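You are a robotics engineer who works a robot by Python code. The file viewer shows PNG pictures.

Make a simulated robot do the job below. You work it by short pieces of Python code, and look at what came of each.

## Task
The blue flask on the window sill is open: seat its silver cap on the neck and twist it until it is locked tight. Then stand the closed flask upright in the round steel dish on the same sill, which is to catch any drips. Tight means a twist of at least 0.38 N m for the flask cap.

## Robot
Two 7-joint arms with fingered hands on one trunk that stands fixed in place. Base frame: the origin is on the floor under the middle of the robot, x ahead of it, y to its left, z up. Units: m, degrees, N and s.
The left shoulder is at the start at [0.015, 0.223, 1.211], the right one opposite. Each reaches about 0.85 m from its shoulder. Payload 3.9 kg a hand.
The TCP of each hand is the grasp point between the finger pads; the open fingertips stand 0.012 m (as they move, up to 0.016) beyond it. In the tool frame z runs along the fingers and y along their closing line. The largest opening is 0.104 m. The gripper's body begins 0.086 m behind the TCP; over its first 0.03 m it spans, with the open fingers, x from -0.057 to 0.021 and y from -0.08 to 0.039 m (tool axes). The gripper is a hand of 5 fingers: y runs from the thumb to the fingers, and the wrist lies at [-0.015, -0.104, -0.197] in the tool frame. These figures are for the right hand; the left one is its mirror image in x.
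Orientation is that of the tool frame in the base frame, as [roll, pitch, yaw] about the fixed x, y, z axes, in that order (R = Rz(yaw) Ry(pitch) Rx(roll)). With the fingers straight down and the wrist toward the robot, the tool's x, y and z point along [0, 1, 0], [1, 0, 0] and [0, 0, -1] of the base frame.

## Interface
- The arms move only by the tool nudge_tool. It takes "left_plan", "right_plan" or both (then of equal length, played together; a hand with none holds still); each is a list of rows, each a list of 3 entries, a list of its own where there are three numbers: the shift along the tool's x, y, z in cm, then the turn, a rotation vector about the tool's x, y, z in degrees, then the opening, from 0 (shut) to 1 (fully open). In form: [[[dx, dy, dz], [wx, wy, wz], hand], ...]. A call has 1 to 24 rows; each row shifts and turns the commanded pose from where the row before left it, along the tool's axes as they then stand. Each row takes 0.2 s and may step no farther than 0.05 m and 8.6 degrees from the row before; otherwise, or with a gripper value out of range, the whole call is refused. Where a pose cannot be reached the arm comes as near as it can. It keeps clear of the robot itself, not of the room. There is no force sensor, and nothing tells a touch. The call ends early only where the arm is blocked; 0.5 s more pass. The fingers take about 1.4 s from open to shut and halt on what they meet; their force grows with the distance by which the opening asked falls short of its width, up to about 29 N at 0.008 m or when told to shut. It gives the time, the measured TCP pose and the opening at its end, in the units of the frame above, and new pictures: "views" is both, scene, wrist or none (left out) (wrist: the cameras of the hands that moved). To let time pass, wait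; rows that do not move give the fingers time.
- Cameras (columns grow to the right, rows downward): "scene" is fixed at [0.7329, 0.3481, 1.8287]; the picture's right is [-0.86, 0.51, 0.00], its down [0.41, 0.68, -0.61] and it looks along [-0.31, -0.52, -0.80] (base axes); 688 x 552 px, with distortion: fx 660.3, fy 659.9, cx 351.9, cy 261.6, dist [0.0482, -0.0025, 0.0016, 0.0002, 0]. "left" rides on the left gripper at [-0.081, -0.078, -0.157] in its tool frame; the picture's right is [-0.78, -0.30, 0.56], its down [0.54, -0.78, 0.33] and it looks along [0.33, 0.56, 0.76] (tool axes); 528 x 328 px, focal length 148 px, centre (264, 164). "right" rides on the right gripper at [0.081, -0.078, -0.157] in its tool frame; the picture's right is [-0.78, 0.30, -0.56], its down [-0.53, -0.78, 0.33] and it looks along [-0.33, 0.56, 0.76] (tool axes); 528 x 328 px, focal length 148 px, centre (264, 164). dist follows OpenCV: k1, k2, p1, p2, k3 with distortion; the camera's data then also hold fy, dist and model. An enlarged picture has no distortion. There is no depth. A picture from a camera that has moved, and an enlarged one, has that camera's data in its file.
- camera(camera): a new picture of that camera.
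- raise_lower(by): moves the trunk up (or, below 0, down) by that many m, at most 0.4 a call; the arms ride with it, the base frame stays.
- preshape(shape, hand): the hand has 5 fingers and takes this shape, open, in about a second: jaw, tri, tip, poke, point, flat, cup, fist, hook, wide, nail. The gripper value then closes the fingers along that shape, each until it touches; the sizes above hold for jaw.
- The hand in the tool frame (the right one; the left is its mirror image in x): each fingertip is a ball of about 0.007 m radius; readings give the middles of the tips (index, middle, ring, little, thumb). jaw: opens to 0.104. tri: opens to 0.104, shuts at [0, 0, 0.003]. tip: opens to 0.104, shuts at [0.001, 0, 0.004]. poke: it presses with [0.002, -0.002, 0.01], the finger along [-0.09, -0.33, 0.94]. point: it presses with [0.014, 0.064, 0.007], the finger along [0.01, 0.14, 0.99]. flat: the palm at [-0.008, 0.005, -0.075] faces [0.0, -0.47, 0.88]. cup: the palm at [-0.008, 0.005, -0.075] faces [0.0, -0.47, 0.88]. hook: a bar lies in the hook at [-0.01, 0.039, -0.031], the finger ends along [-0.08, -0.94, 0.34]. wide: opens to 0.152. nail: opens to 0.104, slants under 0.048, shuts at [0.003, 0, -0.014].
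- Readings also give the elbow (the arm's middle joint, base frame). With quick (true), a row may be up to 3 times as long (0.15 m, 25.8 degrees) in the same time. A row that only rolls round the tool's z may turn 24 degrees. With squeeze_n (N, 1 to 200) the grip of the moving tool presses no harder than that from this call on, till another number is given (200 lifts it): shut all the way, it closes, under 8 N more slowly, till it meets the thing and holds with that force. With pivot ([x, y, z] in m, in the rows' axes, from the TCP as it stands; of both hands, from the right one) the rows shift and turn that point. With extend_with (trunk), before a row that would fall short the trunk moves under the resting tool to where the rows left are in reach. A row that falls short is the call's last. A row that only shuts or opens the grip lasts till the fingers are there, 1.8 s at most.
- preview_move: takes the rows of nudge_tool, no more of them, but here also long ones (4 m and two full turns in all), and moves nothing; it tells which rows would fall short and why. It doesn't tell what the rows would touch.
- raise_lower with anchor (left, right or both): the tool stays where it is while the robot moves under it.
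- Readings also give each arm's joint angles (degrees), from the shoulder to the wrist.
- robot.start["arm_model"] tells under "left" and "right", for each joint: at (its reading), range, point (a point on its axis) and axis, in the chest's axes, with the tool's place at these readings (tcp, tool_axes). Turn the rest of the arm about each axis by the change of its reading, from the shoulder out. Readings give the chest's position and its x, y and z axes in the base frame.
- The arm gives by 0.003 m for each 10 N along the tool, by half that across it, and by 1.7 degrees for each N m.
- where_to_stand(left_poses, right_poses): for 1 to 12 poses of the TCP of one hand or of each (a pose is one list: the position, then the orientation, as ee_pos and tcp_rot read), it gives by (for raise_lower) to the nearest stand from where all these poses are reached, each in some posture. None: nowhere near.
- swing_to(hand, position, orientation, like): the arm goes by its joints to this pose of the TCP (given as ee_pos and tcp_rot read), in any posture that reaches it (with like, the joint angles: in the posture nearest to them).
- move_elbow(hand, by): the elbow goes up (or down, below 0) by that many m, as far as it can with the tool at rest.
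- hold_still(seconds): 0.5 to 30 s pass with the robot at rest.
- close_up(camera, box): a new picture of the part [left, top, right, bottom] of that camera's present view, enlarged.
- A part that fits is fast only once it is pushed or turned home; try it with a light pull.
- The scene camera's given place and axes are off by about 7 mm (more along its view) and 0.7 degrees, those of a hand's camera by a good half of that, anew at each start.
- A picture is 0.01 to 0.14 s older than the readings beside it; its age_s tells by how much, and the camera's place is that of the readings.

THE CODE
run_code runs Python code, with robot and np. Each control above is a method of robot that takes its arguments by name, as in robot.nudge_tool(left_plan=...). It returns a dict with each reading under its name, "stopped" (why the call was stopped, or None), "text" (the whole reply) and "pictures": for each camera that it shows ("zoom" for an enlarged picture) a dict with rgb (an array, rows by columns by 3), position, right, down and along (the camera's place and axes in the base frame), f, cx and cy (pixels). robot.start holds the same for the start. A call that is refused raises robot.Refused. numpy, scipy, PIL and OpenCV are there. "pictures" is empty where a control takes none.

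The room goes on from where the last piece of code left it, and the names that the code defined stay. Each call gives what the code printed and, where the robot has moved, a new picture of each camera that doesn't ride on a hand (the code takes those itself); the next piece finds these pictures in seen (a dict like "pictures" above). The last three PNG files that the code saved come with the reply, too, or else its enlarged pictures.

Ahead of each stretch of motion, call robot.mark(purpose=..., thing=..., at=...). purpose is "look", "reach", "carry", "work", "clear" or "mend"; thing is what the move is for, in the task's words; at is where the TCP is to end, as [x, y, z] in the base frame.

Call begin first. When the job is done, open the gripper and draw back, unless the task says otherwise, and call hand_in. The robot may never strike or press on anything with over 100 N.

Request:
begin()

```text
The code runs in /workdir/runs/start0.
clock: 0.0
left_ee_pos: [0.5188, 0.1467, 1.358]
left_tcp_rot: [-179.9, 0.0, 90.0]
left_width: 0.1035
left_shape: jaw
left_fingertips: [[-0.0056, 0.0578, 0.0031], [0.0115, 0.059, 0.0038], [0.0281, 0.0597, 0.0001], [0.0432, 0.0571, -0.0188], [0.0001, -0.0586, 0.0029]]
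left_joint angles: [119.2, 26.0, -67.3, 73.0, 76.5, -105.4, 43.6]
left_elbow: [0.2808, 0.3487, 1.3605]
right_ee_pos: [0.3589, -0.2501, 1.3337]
right_tcp_rot: [180.0, -0.1, 89.9]
right_width: 0.1035
right_shape: jaw
right_fingertips: [[0.0063, 0.0581, 0.0032], [-0.0108, 0.0594, 0.0041], [-0.0281, 0.0593, 0.0006], [-0.0436, 0.057, -0.0192], [-0.0002, -0.0593, 0.0023]]
right_joint angles: [121.0, 53.1, -59.3, 108.1, -86.2, 115.2, -125.3]
right_elbow: [0.1907, -0.474, 1.3234]
trunk travel left (down, up): [-0.325, 0.066]
chest position: [-0.0239, -0.0007, 1.2111]
chest axes: [[0.9998, -0.0002, -0.0185], [0.0002, 1.0, 0.0007], [0.0185, -0.0007, 0.9998]]
at 0 s; pictures: scene
```

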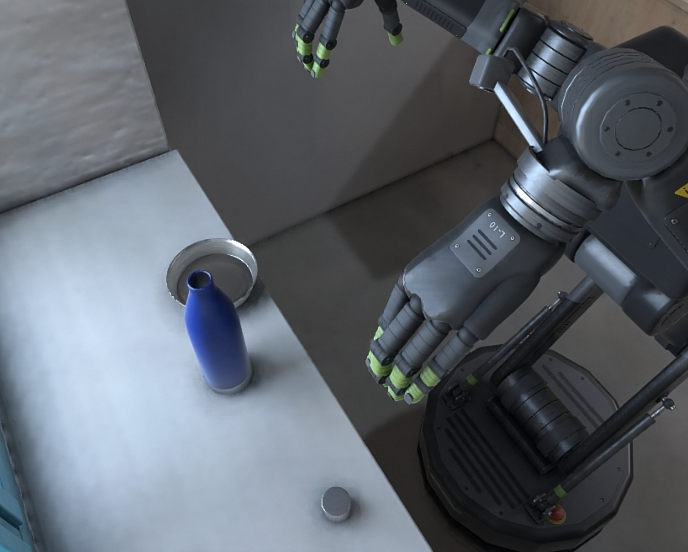

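```python
import numpy as np, cv2
from PIL import Image
print({k:v for k,v in robot.start.items() if k not in ('pictures',)})
P={}
for c in ['scene','left','right']:
    r=robot.camera(camera=c)
    for k,p in r['pictures'].items():
        P[k]=p
        print(k,{a:b for a,b in p.items() if a!='rgb'})
        im=Image.fromarray(p['rgb']); im=im.resize((im.width*2,im.height*2),Image.LANCZOS); im.save(f'{k}0.png')
```

```text
{'stopped': None, 'text': 'clock: 0.0\nleft_ee_pos: [0.5188, 0.1467, 1.358]\nleft_tcp_rot: [-179.9, 0.0, 90.0]\nleft_width: 0.1035\nleft_shape: jaw\nleft_fingertips: [[-0.0056, 0.0578, 0.0031], [0.0115, 0.059, 0.0038], [0.0281, 0.0597, 0.0001], [0.0432, 0.0571, -0.0188], [0.0001, -0.0586, 0.0029]]\nleft_joint angles: [119.2, 26.0, -67.3, 73.0, 76.5, -105.4, 43.6]\nleft_elbow: [0.2808, 0.3487, 1.3605]\nright_ee_pos: [0.3589, -0.2501, 1.3337]\nright_tcp_rot: [180.0, -0.1, 89.9]\nright_width: 0.1035\nright_shape: jaw\nright_fingertips: [[0.0063, 0.0581, 0.0032], [-0.0108, 0.0594, 0.0041], [-0.0281, 0.0593, 0.0006], [-0.0436, 0.057, -0.0192], [-0.0002, -0.0593, 0.0023]]\nright_joint angles: [121.0, 53.1, -59.3, 108.1, -86.2, 115.2, -125.3]\nright_elbow: [0.1907, -0.474, 1.3234]\ntrunk travel left (down, up): [-0.325, 0.066]\nchest position: [-0.0239, -0.0007, 1.2111]\nchest axes: [[0.9998, -0.0002, -0.0185], [0.0002, 1.0, 0.0007], [0.0185, -0.0007, 0.9998]]', 'clock': 0.0, 'left_ee_pos': [0.5188, 0.1467, 1.358], 'left_tcp_rot': [-179.9, 0.0, 90.0], 'left_width': 0.1035, 'left_shape': 'jaw', 'left_fingertips': [[-0.0056, 0.0578, 0.0031], [0.0115, 0.059, 0.0038], [0.0281, 0.0597, 0.0001], [0.0432, 0.0571, -0.0188], [0.0001, -0.0586, 0.0029]], 'left_joint angles': [119.2, 26.0, -67.3, 73.0, 76.5, -105.4, 43.6], 'left_elbow': [0.2808, 0.3487, 1.3605], 'right_ee_pos':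 [0.3589, -0.2501, 1.3337], 'right_tcp_rot': [180.0, -0.1, 89.9], 'right_width': 0.1035, 'right_shape': 'jaw', 'right_fingertips': [[0.0063, 0.0581, 0.0032], [-0.0108, 0.0594, 0.0041], [-0.0281, 0.0593, 0.0006], [-0.0436, 0.057, -0.0192], [-0.0002, -0.0593, 0.0023]], 'right_joint angles': [121.0, 53.1, -59.3, 108.1, -86.2, 115.2, -125.3], 'right_elbow': [0.1907, -0.474, 1.3234], 'trunk travel left (down, up)': [-0.325, 0.066], 'chest position': [-0.0239, -0.0007, 1.2111], 'chest axes': [[0.9998, -0.0002, -0.0185], [0.0002, 1.0, 0.0007], [0.0185, -0.0007, 0.9998]], 'arm_model': {'left': {'at': [119.16, 26.01, -67.3, 73.0, 76.5, -105.36, 43.58], 'range': [[-66.0, 170.0], [-23.0, 147.0], [-147.0, 147.0], [2.0, 144.0], [-164.0, 164.0], [-115.0, 115.0], [-172.0, 172.0]], 'point': [[0.0387, 0.1544, 0.0005], [0.0387, 0.2239, 0.0005], [0.1158, 0.267, 0.0435], [0.2989, 0.351, 0.1548], [0.3504, 0.3, 0.222], [0.4299, 0.1634, 0.3535], [0.4638, 0.1634, 0.3102]], 'axis': [[0.0, -1.0, 0.0007], [-0.4882, 0.0006, 0.8727], [-0.7843, -0.4388, -0.4385], [0.5981, -0.3473, -0.7223], [-0.3867, 0.6643, -0.6397], [-0.5429, -0.7247, -0.4243], [-0.6164, 0.0007, 0.7875]], 'slides': [False, False, False, False, False, False, False], 'tcp': [0.538, 0.1482, 0.1582], 'tool_axes': [[0.0001, 1.0, -0.0008], [0.9998, -0.0001, 0.0184], [0.0184, -0.0009, -0.9998]]}, 'right': {'at': [120.95, 53.12, -59.28, 108.05, -86.19, 115.16, -125.28], 'range': [[-66.0, 170.0], [-23.0, 147.0], [-147.0, 147.0], [2.0, 144.0], [-164.0, 164.0], [-115.0, 115.0], [-172.0, 172.0]], 'point': [[0.0387, -0.1527, 0.0007], [0.0387, -0.2222, 0.0008], [0.0892, -0.3008, 0.0312], [0.2137, -0.4739, 0.1181], [0.2401, -0.4144, 0.1924], [0.2711, -0.2625, 0.3275], [0.305, -0.2626, 0.2842]], 'axis': [[0.0, -1.0, 0.0007], [0.5152, -0.0006, -0.8571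], [0.5143, -0.7997, 0.3097], [-0.7931, -0.3062, 0.5265], [0.1507, 0.7388, 0.6568], [-0.6415, 0.5786, -0.5037], [0.6167, -0.0015, -0.7872]], 'slides': [False, False, False, False, False, False, False], 'tcp': [0.3793, -0.2478, 0.1322], 'tool_axes': [[0.002, 1.0, -0.0004], [0.9998, -0.002, 0.0188], [0.0188, -0.0004, -0.9998]]}}}
scene {'position': array([0.7329, 0.3481, 1.8287]), 'right': array([-0.858 ,  0.5137,  0.    ]), 'down': array([ 0.4088,  0.6827, -0.6056]), 'along': array([-0.3111, -0.5196, -0.7958]), 'f': 660.3, 'cx': 351.9, 'cy': 261.6, 'fy': 659.9, 'dist': array([ 0.0482, -0.0025,  0.0016,  0.0002,  0.    ]), 'model': 'radial', 'age_s': 0.108}
left {'position': array([0.4411, 0.0658, 1.5153]), 'right': array([-0.2979, -0.7755, -0.5566]), 'down': array([-0.7774,  0.5354, -0.3301]), 'along': array([ 0.554 ,  0.3344, -0.7624]), 'f': 147.8, 'cx': 264.0, 'cy': 164.0, 'age_s': 0.114}
right {'position': array([ 0.2804, -0.1675,  1.4915]), 'right': array([ 0.2949, -0.7779,  0.5549]), 'down': array([-0.7778, -0.5328, -0.3335]), 'along': array([ 0.5551, -0.3333, -0.7622]), 'f': 147.8, 'cx': 264.0, 'cy': 164.0, 'age_s': 0.117}
at 0 s; pictures: scene0.png, left0.png, right0.png
```

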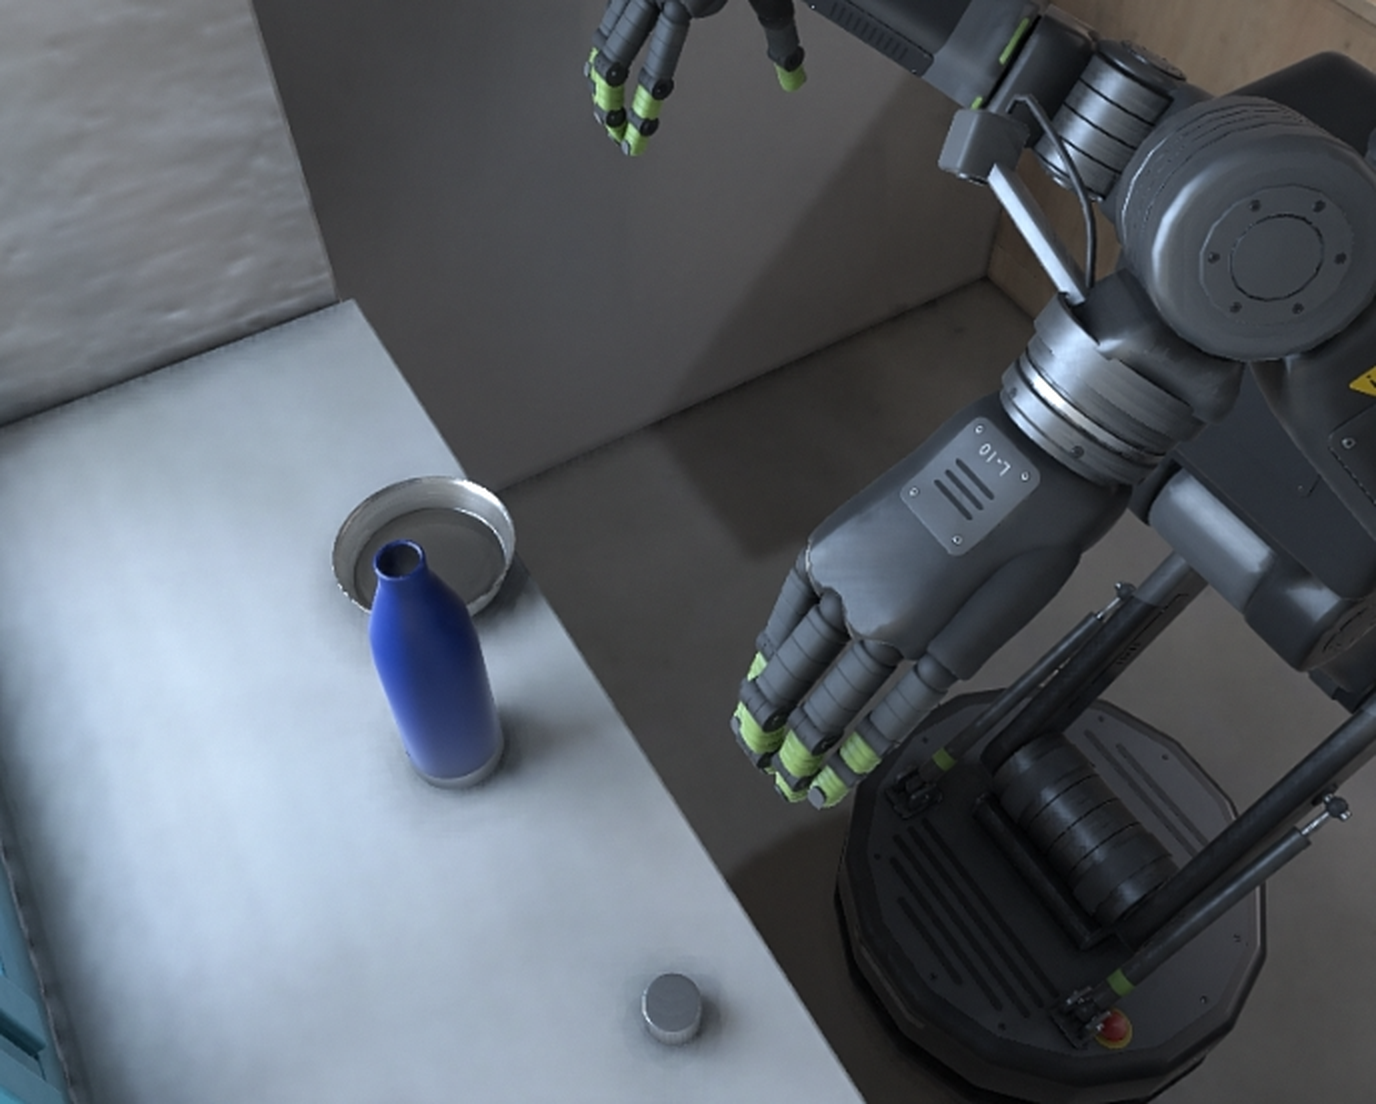

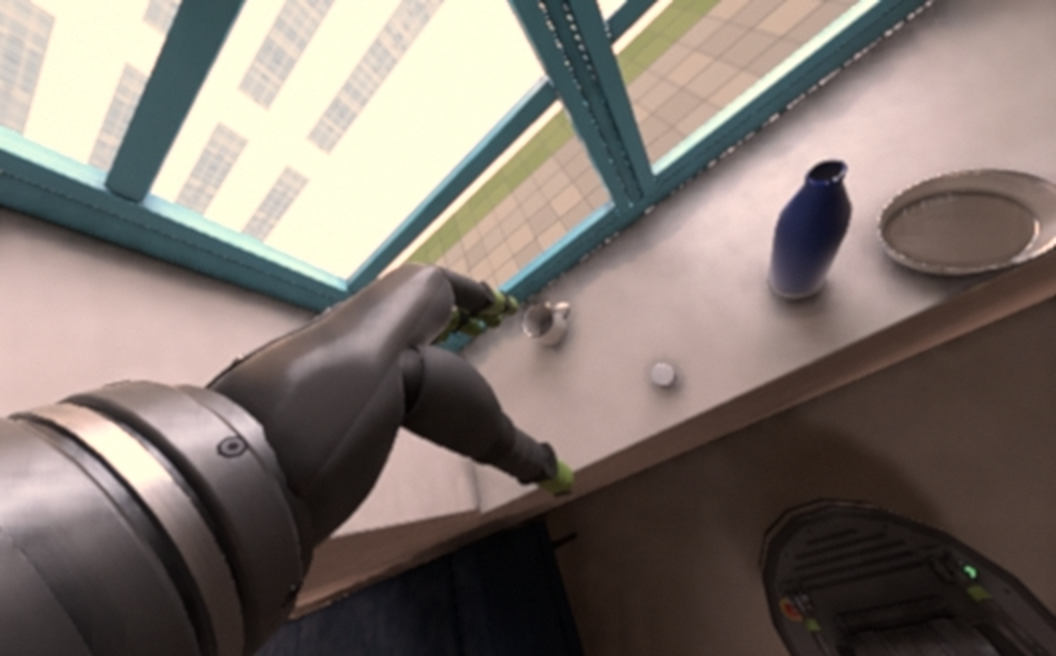

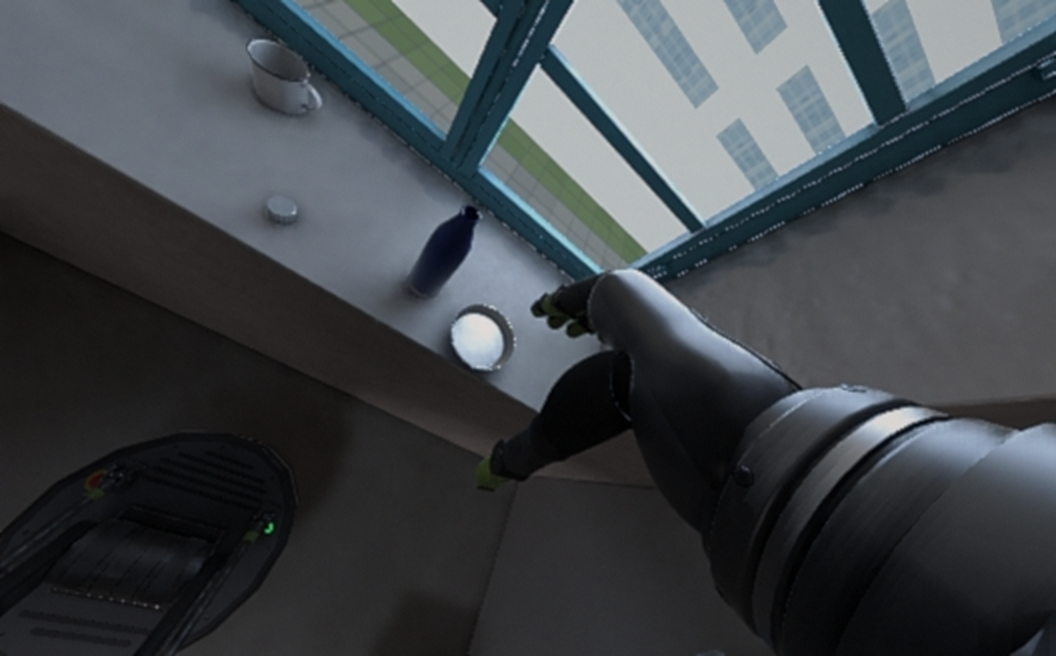

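```python
Z={}
def zoom(name,cam,box):
    r=robot.close_up(camera=cam,box=box)
    p=r['pictures']['zoom']; Z[name]=p
    print(name,p['rgb'].shape,{a:b for a,b in p.items() if a!='rgb'})
    Image.fromarray(p['rgb']).save(f'{name}.png')
    return p
zoom('s_flask','scene',[140,225,310,405])
zoom('s_cap','scene',[295,465,380,545])
zoom('s_neck','scene',[165,250,240,320])
```

```text
s_flask (548, 688, 3) {'position': array([0.7329, 0.3481, 1.8287]), 'right': array([-0.858 ,  0.5137,  0.    ]), 'down': array([ 0.4088,  0.6827, -0.6056]), 'along': array([-0.3111, -0.5196, -0.7958]), 'f': 2014.1, 'cx': 729.1, 'cy': 111.6, 'age_s': 0.108}
s_cap (548, 688, 3) {'position': array([0.7329, 0.3481, 1.8287]), 'right': array([-0.858 ,  0.5137,  0.    ]), 'down': array([ 0.4088,  0.6827, -0.6056]), 'along': array([-0.3111, -0.5196, -0.7958]), 'f': 4616.2, 'cx': 444.1, 'cy': -1414.0, 'age_s': 0.108}
s_neck (548, 688, 3) {'position': array([0.7329, 0.3481, 1.8287]), 'right': array([-0.858 ,  0.5137,  0.    ]), 'down': array([ 0.4088,  0.6827, -0.6056]), 'along': array([-0.3111, -0.5196, -0.7958]), 'f': 5175.2, 'cx': 1511.5, 'cy': 91.2, 'age_s': 0.108}
at 0 s; pictures: s_flask.png, s_cap.png, s_neck.png
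```

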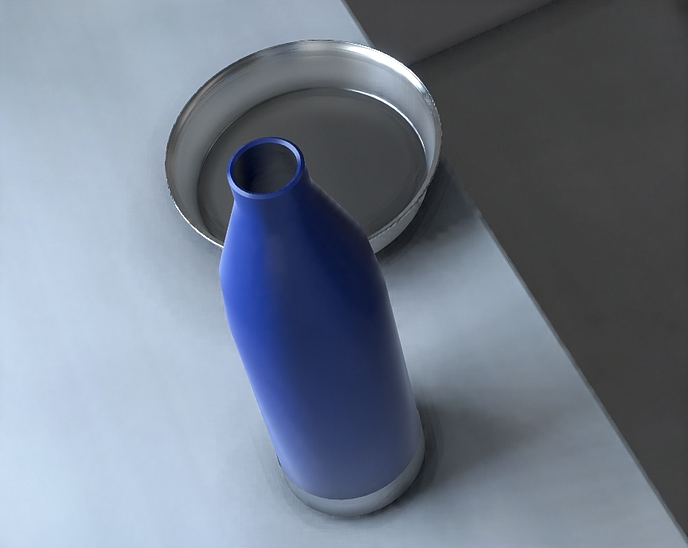

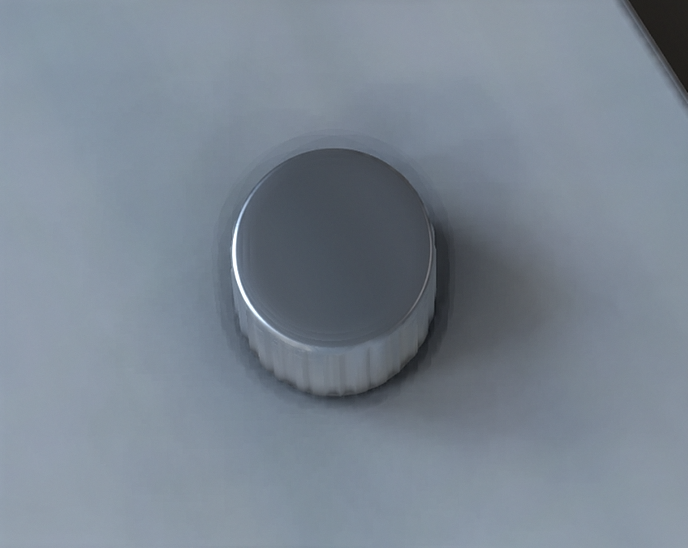

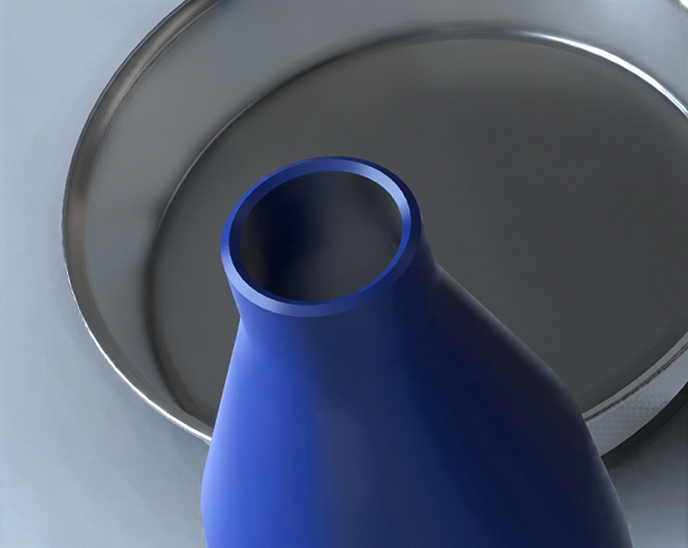

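```python
zoom('l_flask','left',[360,65,460,160])
zoom('l_cap','left',[305,168,358,208])
zoom('l_dish','left',[425,70,528,150])
```

```text
l_flask (328, 528, 3) {'position': array([0.4411, 0.0658, 1.5153]), 'right': array([-0.2979, -0.7755, -0.5566]), 'down': array([-0.7774,  0.5354, -0.3301]), 'along': array([ 0.554 ,  0.3344, -0.7624]), 'f': 510.1, 'cx': -240.1, 'cy': 341.8, 'age_s': 0.114}
l_cap (328, 528, 3) {'position': array([0.4411, 0.0658, 1.5153]), 'right': array([-0.2979, -0.7755, -0.5566]), 'down': array([-0.7774,  0.5354, -0.3301]), 'along': array([ 0.554 ,  0.3344, -0.7624]), 'f': 1211.6, 'cx': -289.5, 'cy': -32.8, 'age_s': 0.114}
l_dish (328, 528, 3) {'position': array([0.4411, 0.0658, 1.5153]), 'right': array([-0.2979, -0.7755, -0.5566]), 'down': array([-0.7774,  0.5354, -0.3301]), 'along': array([ 0.554 ,  0.3344, -0.7624]), 'f': 605.8, 'cx': -554.4, 'cy': 385.4, 'age_s': 0.114}
at 0 s; pictures: l_flask.png, l_cap.png, l_dish.png
```

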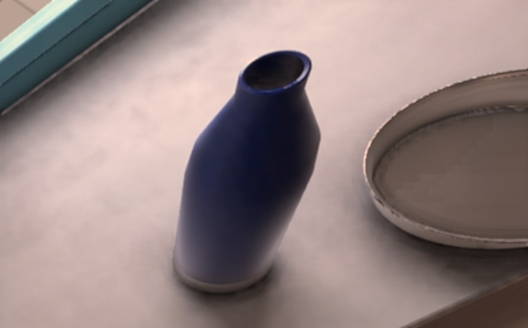

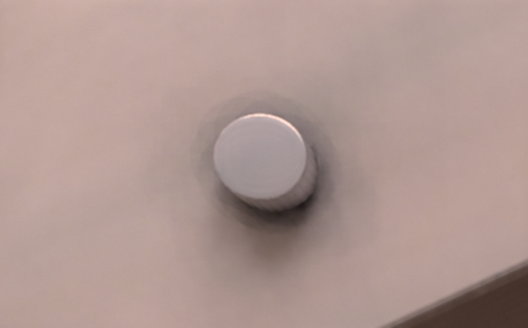

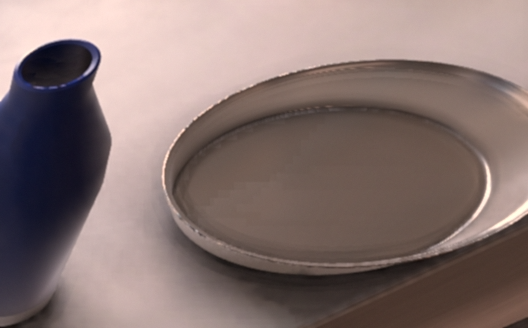

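```python
zoom('r_flask','right',[185,95,270,155])
zoom('r_cap','right',[115,87,168,122])
zoom('r_dish','right',[205,142,280,195])
```

```text
r_flask (328, 528, 3) {'position': array([ 0.2804, -0.1675,  1.4915]), 'right': array([ 0.2949, -0.7779,  0.5549]), 'down': array([-0.7778, -0.5328, -0.3335]), 'along': array([ 0.5551, -0.3333, -0.7622]), 'f': 807.7, 'cx': 463.5, 'cy': 377.2, 'age_s': 0.117}
r_cap (328, 528, 3) {'position': array([ 0.2804, -0.1675,  1.4915]), 'right': array([ 0.2949, -0.7779,  0.5549]), 'down': array([-0.7778, -0.5328, -0.3335]), 'along': array([ 0.5551, -0.3333, -0.7622]), 'f': 1384.6, 'cx': 1412.0, 'cy': 721.6, 'age_s': 0.117}
r_dish (328, 528, 3) {'position': array([ 0.2804, -0.1675,  1.4915]), 'right': array([ 0.2949, -0.7779,  0.5549]), 'down': array([-0.7778, -0.5328, -0.3335]), 'along': array([ 0.5551, -0.3333, -0.7622]), 'f': 914.4, 'cx': 397.1, 'cy': 136.2, 'age_s': 0.117}
at 0 s; pictures: r_flask.png, r_cap.png, r_dish.png
```

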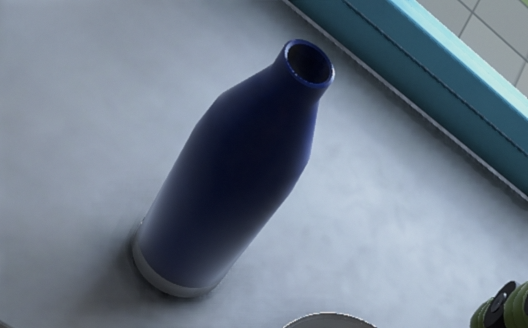

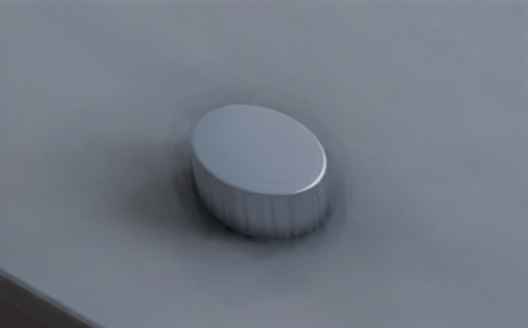

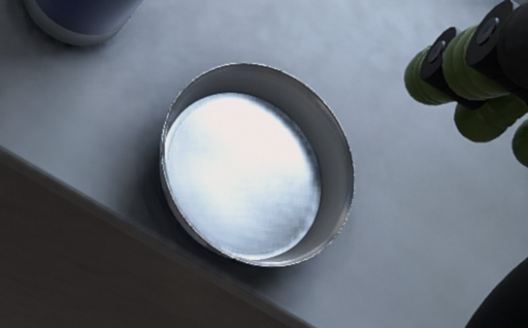

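```python
from scipy.spatial.transform import Rotation as Rot
from scipy.optimize import least_squares
def ray(p,u,v):
    if 'dist' in p and p.get('dist') is not None:
        K=np.array([[p['f'],0,p['cx']],[0,p.get('fy',p['f']),p['cy']],[0,0,1]])
        x,y=cv2.undistortPoints(np.array([[[u,v]]],float),K,np.array(p['dist']))[0,0]
    else:
        x,y=(u-p['cx'])/p['f'],(v-p['cy'])/p['f']
    d=x*np.array(p['right'])+y*np.array(p['down'])+np.array(p['along'])
    return np.array(p['position']),d/np.linalg.norm(d)
def proj(p,X):
    X=np.atleast_2d(X)-np.array(p['position'])
    c=np.stack([X@np.array(p['right']),X@np.array(p['down']),X@np.array(p['along'])],1)
    if 'dist' in p and p.get('dist') is not None:
        K=np.array([[p['f'],0,p['cx']],[0,p.get('fy',p['f']),p['cy']],[0,0,1]])
        return cv2.projectPoints(c,np.zeros(3),np.zeros(3),K,np.array(p['dist']))[0][:,0]
    return np.stack([p['cx']+p['f']*c[:,0]/c[:,2],p['cy']+p['f']*c[:,1]/c[:,2]],1)
def tri(obs):
    A=np.zeros((3,3));b=np.zeros(3);rs=[]
    for p,u,v in obs:
        o,d=ray(p,u,v);M=np.eye(3)-np.outer(d,d);A+=M;b+=M@o;rs.append((o,M))
    X=np.linalg.solve(A,b)
    return X,[np.round(M@(X-o),4) for o,M in rs]
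def onz(p,u,v,z):
    o,d=ray(p,u,v);return o+d*(z-o[2])/d[2]
np.set_printoptions(precision=4,suppress=True)
print('neck',tri([(Z['s_neck'],321.5,235),(Z['l_flask'],275,71.5),(Z['r_flask'],309,63)]))
print('cap',tri([(Z['s_cap'],333,248),(Z['l_cap'],260,156),(Z['r_cap'],259,149)]))
print('dish',tri([(Z['s_flask'],304,150),(Z['r_dish'],257,164)]))
for a,b in [(0,1),(0,2),(1,2)]:
    o=[(Z['s_neck'],321.5,235),(Z['l_flask'],275,71.5),(Z['r_flask'],309,63)]
    print(tri([o[a],o[b]])[0])
    o=[(Z['s_cap'],333,248),(Z['l_cap'],260,156),(Z['r_cap'],259,149)]
    print(tri([o[a],o[b]])[0])
```

```text
neck (array([ 0.6469, -0.1601,  1.1578]), [array([-0.0016,  0.0018, -0.0011]), array([-0.0005,  0.0012, -0.001 ]), array([ 0.0021, -0.003 ,  0.0022])])
cap (array([0.6033, 0.1009, 0.9402]), [array([-0.0041,  0.0035, -0.0004]), array([ 0.0015, -0.0005,  0.0004]), array([ 0.0026, -0.003 ,  0.    ])])
dish (array([ 0.5962, -0.3201,  0.9429]), [array([-0.003 ,  0.0044, -0.0029]), array([ 0.003 , -0.0044,  0.0029])])
[ 0.6483 -0.1625  1.1575]
[0.6048 0.0991 0.937 ]
[ 0.6468 -0.1596  1.1569]
[0.6041 0.1007 0.9407]
[ 0.6443 -0.1585  1.1594]
[0.5999 0.1019 0.9433]
at 0 s; pictures: none, as the robot has not moved
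```

```python
AM=robot.start['arm_model']
class Arm:
    def __init__(s,side):
        m=AM[side]; s.q0=np.array(m['at']); s.rng=np.array(m['range']); s.pt=np.array(m['point']); s.ax=np.array(m['axis']); s.ax/=np.linalg.norm(s.ax,axis=1)[:,None]
        s.tcp=np.array(m['tcp']); s.R0=np.array(m['tool_axes']).T
        u,_,vt=np.linalg.svd(s.R0); s.R0=u@vt
    def fk(s,q,chest,pts=False):
        R=chest[1].copy(); t=chest[0].copy(); J=[];A=[]
        for i in range(7):
            J.append(R@s.pt[i]+t);A.append(R@s.ax[i])
            Ri=Rot.from_rotvec(s.ax[i]*np.radians(q[i]-s.q0[i])).as_matrix()
            t=t+R@(s.pt[i]-Ri@s.pt[i]); R=R@Ri
        if pts: return R@s.tcp+t,R@s.R0,np.array(J),np.array(A)
        return R@s.tcp+t,R@s.R0
    def ik(s,p,R,q,chest,it=80,margin=3):
        q=np.array(q,float)
        for k in range(it):
            pp,RR,J,A=s.fk(q,chest,True)
            e=np.r_[p-pp,0.3*Rot.from_matrix(R@RR.T).as_rotvec()]
            if np.linalg.norm(e)<1e-4: break
            Jm=np.vstack([np.cross(A,pp-J).T,0.3*A.T])
            act=np.ones(7,bool)
            for _ in range(3):
                Ja=Jm*act
                dq=np.degrees(Ja.T@np.linalg.solve(Ja@Ja.T+1e-4*np.eye(6),e))
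                m=np.abs(dq).max()
                if m>10: dq*=10/m
                bad=((q+dq<s.rng[:,0]+margin)&(dq<0))|((q+dq>s.rng[:,1]-margin)&(dq>0))
                if not (bad&act).any(): break
                act&=~bad
            q=np.clip(q+dq,s.rng[:,0]+margin,s.rng[:,1]-margin)
        return q,np.linalg.norm(e)
arms={s:Arm(s) for s in('left','right')}
def chest_of(r): return (np.array(r['chest position']),np.array(r['chest axes']).T)
ch0=chest_of(robot.start)
for s in arms: print(arms[s].fk(arms[s].q0,ch0))
def Rdown(yaw): return Rot.from_euler('xyz',[180,0,yaw],degrees=True).as_matrix()
def eul(R): return Rot.from_matrix(R).as_euler('xyz',degrees=True)
def sweep(side,p,chest,y0=90):
    a=arms[side]; out={}
    q,e=a.ik(np.array(p),Rdown(y0),a.q0,chest,300)
    if e>1e-3: return None
    lim=[]
    for d in(-5,5):
        qq=q.copy();y=y0
        while abs(y-y0)<360:
            q2,e=a.ik(np.array(p),Rdown(y+d),qq,chest)
            if e>1e-3 or np.abs(q2-qq).max()>25: break
            qq=q2;y+=d
        lim.append((y,np.round(qq)))
    return lim
for dz in(0,0.06):
    ch=(ch0[0]+[0,0,dz],ch0[1])
    print('dz',dz)
    print('R in place',sweep('right',[0.646,-0.16,1.165],ch))
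    print('L in place',sweep('left',[0.646,-0.16,1.165],ch,60))
    for p in([0.58,-0.05,1.165],[0.57,0.0,1.165],[0.57,0.1,1.165],[0.45,0.0,1.165]):
        print('L',p,sweep('left',p,ch,70))
```

```text
(array([0.5169, 0.1473, 1.3594]), array([[ 0.0003,  1.    , -0.0001],
       [ 1.    , -0.0003, -0.0002],
       [-0.0002, -0.0001, -1.    ]]))
(array([ 0.3577, -0.2487,  1.3361]), array([[ 0.0022,  1.    ,  0.0003],
       [ 1.    , -0.0022,  0.0003],
       [ 0.0003,  0.0003, -1.    ]]))
dz 0
R in place [(15, array([ 105.,   -7.,  -84.,   16., -128.,  106.,  -92.])), (110, array([  97.,   27.,  -71.,   63., -105.,   76., -165.]))]
L in place None
L [0.58, -0.05, 1.165] [(-5, array([104., -13., -60.,   7., 100., -94., -69.])), (140, array([ 106.,  -18.,  -83.,   34.,   58., -108.,   93.]))]
L [0.57, 0.0, 1.165] [(-15, array([ 101.,   -4.,  -61.,   18.,  103., -101.,  -74.])), (165, array([ 113.,  -20., -113.,   25.,   90., -112.,  109.]))]
L [0.57, 0.1, 1.165] [(-25, array([ 104.,    0.,  -82.,    7.,  122., -112.,  -95.])), (185, array([ 118.,  -10., -133.,   34.,  113., -112.,  122.]))]
L [0.45, 0.0, 1.165] [(-75, array([ 116.,   -2., -115.,   44.,  158., -111., -118.])), (200, array([ 133.,  -20., -140.,   53.,  146., -112.,  152.]))]
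dz 0.06
R in place [(10, array([  98.,   -5.,  -83.,   21., -130.,  107.,  -82.])), (115, array([  97.,   31.,  -82.,   66.,  -97.,   65., -169.]))]
L in place None
L [0.58, -0.05, 1.165] [(-10, array([ 96.,  -9., -63.,  16., 101., -91., -72.])), (145, array([  99.,  -18.,  -83.,   36.,   54., -109.,  100.]))]
L [0.57, 0.0, 1.165] [(-20, array([ 95.,  -2., -64.,  23., 105., -99., -80.])), (170, array([ 106.,  -19., -108.,   28.,   84., -112.,  118.]))]
L [0.57, 0.1, 1.165] [(-30, array([  96.,    4.,  -66.,   18.,  106., -110.,  -97.])), (195, array([ 112.,  -12., -137.,   30.,  118., -112.,  132.]))]
L [0.45, 0.0, 1.165] [(-95, array([ 115.,   -8., -128.,   44.,  159., -112., -142.])), (215, array([ 125.,  -20., -143.,   51.,  151., -110.,  168.]))]
at 0 s; pictures: none, as the robot has not moved
```

```python
from scipy.ndimage import map_coordinates, gaussian_filter
def circ(c,r,n=72,a0=0,a1=360,R=None):
    a=np.radians(np.linspace(a0,a1,n,endpoint=(a1-a0)<360))
    L=np.stack([r*np.cos(a),r*np.sin(a),0*a],1)
    if R is not None: L=L@R.T
    return np.array(c)+L
def overlay(p,curves=(),pts=(),name='ov.png',sc=2,gamma=1.0):
    im=p['rgb']
    if gamma!=1: im=(255*(im/255.)**gamma).astype(np.uint8)
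    im=cv2.resize(im,None,fx=sc,fy=sc,interpolation=cv2.INTER_CUBIC).copy()
    for C in curves:
        uv=(proj(p,C)+0.5)*sc-0.5
        for u in uv:
            if np.all(np.abs(u)<1e4): cv2.circle(im,(int(round(u[0])),int(round(u[1]))),1,(255,255,0),-1)
    for Q in pts:
        for u in (np.atleast_2d(Q)+0.5)*sc-0.5: cv2.circle(im,(int(round(u[0])),int(round(u[1]))),2,(255,0,0),-1)
    if name: Image.fromarray(im).save(name)
    return im
def edge_ell(p,e,w=5,n=48,a0=0,a1=360,sig=1.0,sign=0):
    # e: pts on an approximate ellipse (>=5)
    (cx,cy),(A,B),th=cv2.fitEllipse(np.array(e,np.float32)); th=np.radians(th)
    img=np.stack([gaussian_filter(p['rgb'][...,k].astype(float),sig) for k in range(3)],-1)
    Rm=np.array([[np.cos(th),-np.sin(th)],[np.sin(th),np.cos(th)]]); out=[]
    for t in np.linspace(0,2*np.pi,n,endpoint=False):
        x=Rm@[A/2*np.cos(t),B/2*np.sin(t)]; ang=np.degrees(np.arctan2(x[1],x[0]))
        if (ang-a0)%360>(a1-a0): continue
        nn=Rm@[np.cos(t)/A,np.sin(t)/B]; nn/=np.linalg.norm(nn); x=x+[cx,cy]
        s=np.arange(-w,w+.01,.25); q=x+s[:,None]*nn
        if q.min()<1 or q[:,0].max()>img.shape[1]-2 or q[:,1].max()>img.shape[0]-2: continue
        v=np.stack([map_coordinates(img[...,k],[q[:,1],q[:,0]],order=3,prefilter=False) for k in range(3)],1)
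        g=np.gradient(v,axis=0); gg=np.linalg.norm(g,axis=1) if sign==0 else sign*g.sum(1)
        i=gg.argmax()
        if 0<i<len(s)-1: out.append(q[i])
    return np.array(out)
E={}
E['s_neck']=edge_ell(Z['s_neck'],[(221,250),(330,156),(422,222),(300,316),(255,182),(395,282),(245,298),(395,175)],4)
E['l_neck']=edge_ell(Z['l_flask'],[(239,78),(285,50),(311,66),(265,94),(255,58),(296,86)],3)
E['r_neck']=edge_ell(Z['r_flask'],[(283,53),(297,39),(335,73),(320,89),(295,78),(322,49)],3)
E['s_cap']=edge_ell(Z['s_cap'],[(231,250),(334,148),(436,248),(332,349),(260,178),(405,320)],4)
E['l_cap']=edge_ell(Z['l_cap'],[(214,156),(260,113),(306,156),(262,198),(228,126),(294,186)],3)
E['r_cap']=edge_ell(Z['r_cap'],[(191,138),(240,104),(327,164),(280,194),(220,178),(300,123)],3)
E['s_dish']=edge_ell(Z['s_flask'],[(165,172),(318,40),(442,135),(222,247),(372,237),(215,77),(405,65)],3,a0=135,a1=400)
E['r_dish']=edge_ell(Z['r_dish'],[(161,150),(238,63),(354,180),(275,266),(200,238),(320,102)],3)
E['l_dish']=edge_ell(Z['l_dish'],[(162,178),(380,60),(527,90),(320,266),(200,235),(250,85),(500,228)],3,a0=160,a1=330)
src={'s_neck':'s_neck','l_neck':'l_flask','r_neck':'r_flask','s_cap':'s_cap','l_cap':'l_cap','r_cap':'r_cap','s_dish':'s_flask','r_dish':'r_dish','l_dish':'l_dish'}
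for g in('neck','cap','dish'):
    ims=[overlay(Z[src[c+'_'+g]],pts=[E[c+'_'+g]],name=None,sc=1) for c in 'slr']
    W=np.zeros((656,688+528,3),np.uint8);W[:548,:688]=ims[0];W[:328,688:]=ims[1];W[328:,688:]=ims[2]
    Image.fromarray(W).save(g+'_e.png')
```

```text
at 0 s; pictures: neck_e.png, cap_e.png, dish_e.png
```

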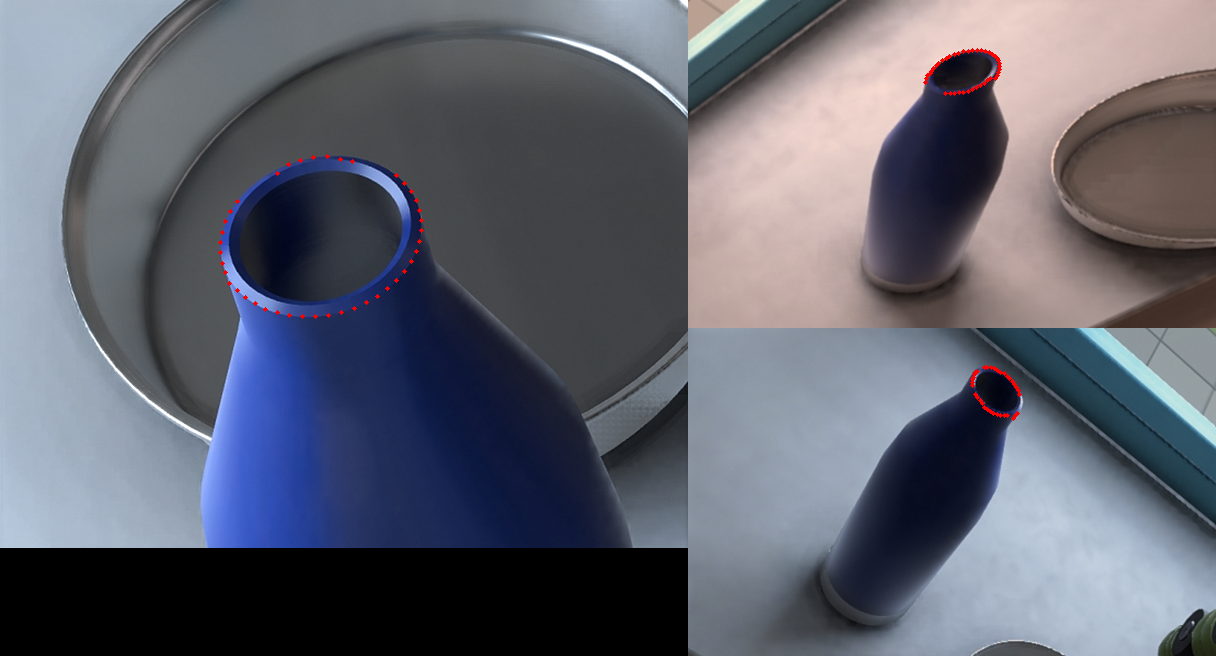

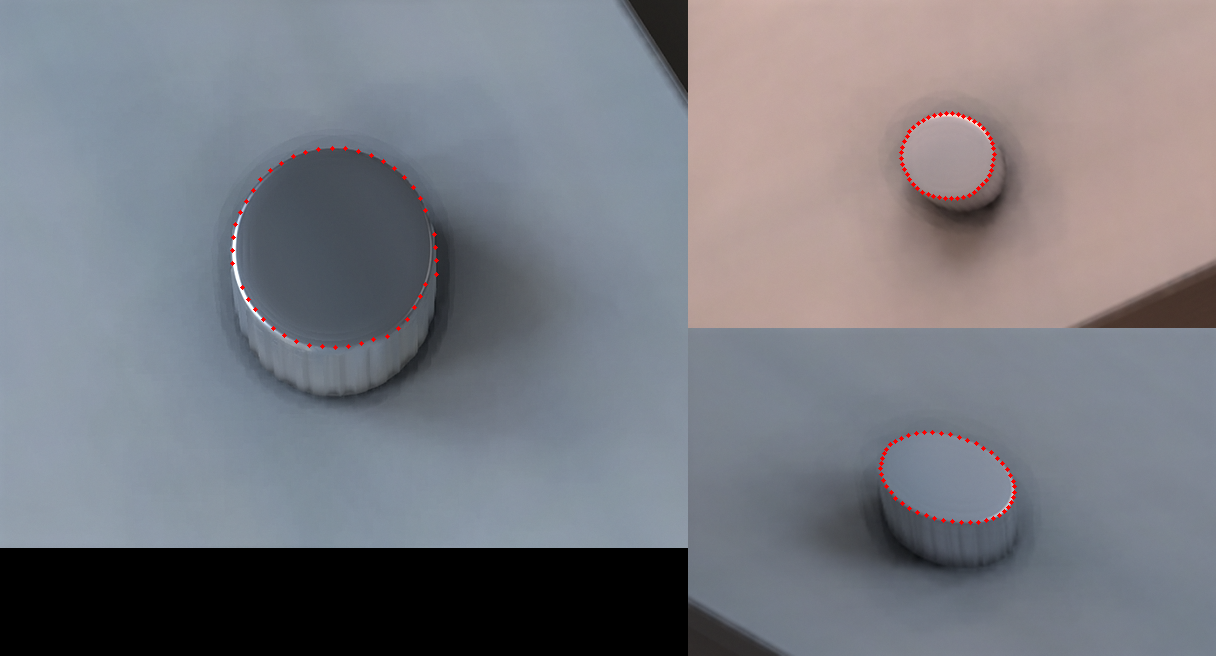

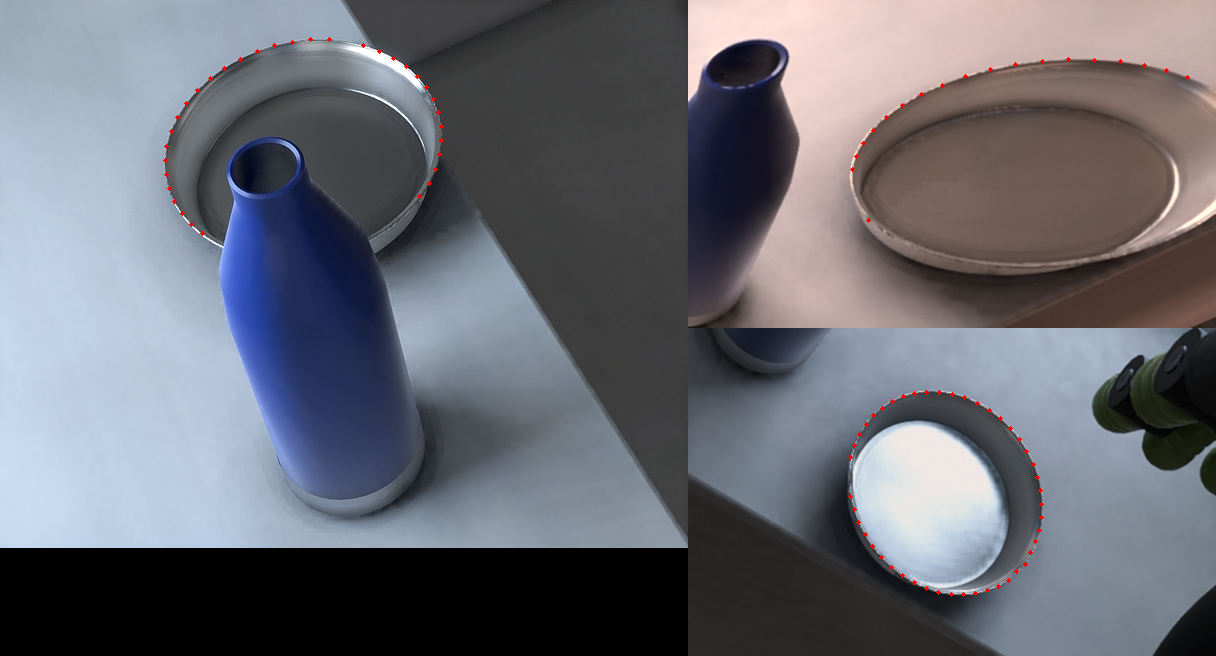

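```python
def corr(p,c):
    q=dict(p); B=np.array([p['right'],p['down'],p['along']]).T
    u,_,vt=np.linalg.svd(B);B=u@vt
    q['position']=np.array(p['position'])+B@c[:3]
    B=B@Rot.from_rotvec(c[3:]).as_matrix(); q['right'],q['down'],q['along']=B.T
    return q
def rays(p,uv):
    uv=np.atleast_2d(np.array(uv,float))
    if p.get('dist') is not None:
        K=np.array([[p['f'],0,p['cx']],[0,p.get('fy',p['f']),p['cy']],[0,0,1]])
        xy=cv2.undistortPoints(uv[:,None,:],K,np.array(p['dist']))[:,0]
    else: xy=(uv-[p['cx'],p['cy']])/p['f']
    d=xy[:,:1]*np.array(p['right'])+xy[:,1:]*np.array(p['down'])+np.array(p['along'])
    return np.array(p['position']),d/np.linalg.norm(d,axis=1)[:,None]
def cres(p,uv,c,r,n=np.array([0,0,1.])):
    o,d=rays(p,uv); t=((np.array(c)-o)@n)/(d@n); X=o+d*t[:,None]-c
    rr=np.linalg.norm(X,axis=1); u=X/rr[:,None]; tg=np.cross(n,u)
    m=np.cross(d,tg); m/=np.linalg.norm(m,axis=1)[:,None]
    return (rr-r)*np.abs((m*u).sum(1))
def lres(p,uv,a,v):
    o,d=rays(p,uv); m=np.cross(d,v); m/=np.linalg.norm(m,axis=1)[:,None]
    return m@(np.array(a)-o)
OBS=[(k[0],Z[src[k]],E[k],k[2:]) for k in E]
OBS+=[('s',Z['s_flask'],[(293,493),(310,508),(345,516),(380,510),(408,490),(423,463)],'base'),
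      ('l',Z['l_flask'],[(175,270),(190,287),(215,293),(245,287),(266,274)],'base'),
      ('r',Z['r_flask'],[(133,258),(143,278),(165,293),(190,297),(208,291)],'base'),
      ('s',Z['s_cap'],[(262,364),(295,388),(335,396),(375,388),(412,358)],'capb'),
      ('l',Z['l_cap'],[(262,209),(280,211),(300,203),(313,188),(317,170)],'capb'),
      ('r',Z['r_cap'],[(205,207),(235,229),(275,238),(305,233),(323,219)],'capb'),
      ('s',P['scene'],[(177.5,150),(431.5,551)],'edge'),('s',Z['s_flask'],[(342,0),(687,540)],'edge'),('s',Z['s_cap'],[(621,0),(687,102)],'edge'),
      ('l',Z['l_cap'],[(385,327),(527,260)],'edge'),('r',Z['r_dish'],[(0,147),(313,327)],'edge'),('r',Z['r_cap'],[(0,270),(100,327)],'edge')]
names=['nx','ny','nz','nr','cx','cy','cz','cr','dx','dy','dz','dr','sz','br','ex','es']
x0=np.r_[np.zeros(18),.646,-.16,1.158,.016,.603,.101,.94,.02,.596,-.32,.943,.075,.915,.037,.52,0]
def model(x):
    v=dict(zip(names,x[18:]))
    return v,{'neck':([v['nx'],v['ny'],v['nz']],v['nr']),'cap':([v['cx'],v['cy'],v['cz']],v['cr']),'dish':([v['dx'],v['dy'],v['dz']],v['dr']),
       'base':([v['nx'],v['ny'],v['sz']+.002],v['br']),'capb':([v['cx'],v['cy'],v['sz']],v['cr'])}
sigs={'s':np.r_[.004,.004,.007,[np.radians(.45)]*3],'l':np.r_[[.0025]*3,[np.radians(.25)]*3],'r':np.r_[[.0025]*3,[np.radians(.25)]*3]}
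def res(x,verbose=False):
    cs={'s':x[:6],'l':x[6:12],'r':x[12:18]}; v,M=model(x); out=[cs[k]/sigs[k] for k in 'slr']
    for c,p,uv,g in OBS:
        q=corr(p,cs[c])
        r=lres(q,uv,[v['ex'],0,v['sz']],np.array([v['es'],1,0])) if g=='edge' else cres(q,uv,np.array(M[g][0]),M[g][1])
        if verbose: print(c,g,np.round(1000*r.mean(),2),np.round(1000*r.std(),2))
        out.append(r/(0.001 if g in('edge','base','capb') else 0.0004)/max(1,np.sqrt(len(r)/6)))
    return np.concatenate(out)
sol=least_squares(res,x0,x_scale=0.001,loss='soft_l1',f_scale=2)
res(sol.x,True); cov=np.linalg.inv(sol.jac.T@sol.jac); sd=np.sqrt(np.diag(cov))
for n,a,b in zip(names,sol.x[18:],sd[18:]): print(n,round(a,4),round(b,4))
CS={'s':sol.x[:6],'l':sol.x[6:12],'r':sol.x[12:18]}
for k in CS: print(k,CS[k][:3],np.degrees(CS[k][3:]))
```

```text
s neck 0.33 0.18
l neck -0.36 0.51
r neck -0.01 0.49
s cap -0.04 0.31
l cap 0.01 0.21
r cap -0.01 0.18
s dish -0.07 0.16
r dish 0.03 0.35
l dish 0.07 0.31
s base 0.22 0.37
l base 0.17 0.57
r base -0.46 0.57
s capb 0.36 0.1
l capb 0.22 0.27
r capb -0.36 0.44
s edge 0.23 0.37
s edge -0.24 0.35
s edge -0.06 0.09
l edge 0.04 0.29
r edge -0.12 0.25
r edge 0.14 0.11
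nx 0.644 0.0029
ny -0.1601 0.0025
nz 1.1611 0.004
nr 0.0154 0.0002
cx 0.6016 0.0027
cy 0.0983 0.0026
cz 0.942 0.0061
cr 0.019 0.0002
dx 0.5937 0.0029
dy -0.3215 0.0037
dz 0.9555 0.0061
dr 0.0738 0.0007
sz 0.9141 0.0064
br 0.0357 0.0005
ex 0.5229 0.0024
es -0.0018 0.0033
s [ 0.0038  0.0007 -0.0013] [ 0.2194  0.0618 -0.0982]
l [ 0.0039 -0.0001  0.0026] [0.1513 0.0578 0.0934]
r [ 0.0017 -0.0021 -0.003 ] [-0.0974  0.5272 -0.3739]
at 0 s; pictures: none, as the robot has not moved
```

```python
S=corr(P['scene'],CS['s']);L=corr(P['left'],CS['l']);Rr=corr(P['right'],CS['r'])
print('wall corner',onz(S,168,152,.914),'wall',onz(S,0,213,.914),'window',onz(S,2,425,.914),onz(S,37,550,.914))
print('mug',tri([(L,270,161),(Rr,139.5,30)])[0], onz(L,275,168,.914))
def pose(r,side):
    return np.array(r[side+'_ee_pos']),Rot.from_euler('xyz',r[side+'_tcp_rot'],degrees=True).as_matrix()
def tips(r,side):
    p,R=pose(r,side); return p+np.array(r[side+'_fingertips'])@R.T
zoom('s_lh','scene',[350,320,460,410]); zoom('s_rh','scene',[280,0,415,100])
def ball(p,c,r=0.007):
    d=c-p['position'];d/=np.linalg.norm(d);a=np.cross(d,[0,0,1.]);a/=np.linalg.norm(a);b=np.cross(d,a)
    return circ(c,r,24,R=np.array([a,b,d]).T)
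q=corr(Z['s_lh'],CS['s']);overlay(q,[ball(q,t) for t in tips(robot.start,'left')],name='a.png',sc=1)
q=corr(Z['s_rh'],CS['s']);overlay(q,[ball(q,t) for t in tips(robot.start,'right')],name='b.png',sc=1)
q=corr(Z['s_flask'],CS['s'])
overlay(q,[circ([.644,-.1601,.914+h],r) for h,r in[(0.002,.0357),(.09,.0357),(.15,.0357),(.18,.0335),(.23,.0155),(.247,.0155)]]+[circ([.5937,-.3215,.917],.06)],name='c.png',sc=2)
```

```text
wall corner [ 0.5418 -0.6744  0.914 ] wall [ 0.8626 -0.6759  0.914 ] window [ 0.9564 -0.2543  0.914 ] [ 0.9573 -0.0566  0.914 ]
mug [0.8073 0.2504 1.0063] [0.8181 0.2761 0.914 ]
s_lh (548, 688, 3) {'position': array([0.7329, 0.3481, 1.8287]), 'right': array([-0.858 ,  0.5137,  0.    ]), 'down': array([ 0.4088,  0.6827, -0.6056]), 'along': array([-0.3111, -0.5196, -0.7958]), 'f': 4033.8, 'cx': 20.3, 'cy': -356.0, 'age_s': 0.108}
s_rh (548, 688, 3) {'position': array([0.7329, 0.3481, 1.8287]), 'right': array([-0.858 ,  0.5137,  0.    ]), 'down': array([ 0.4088,  0.6827, -0.6056]), 'along': array([-0.3111, -0.5196, -0.7958]), 'f': 3373.0, 'cx': 366.4, 'cy': 1350.8, 'age_s': 0.108}
at 0 s; pictures: a.png, b.png, c.png
```

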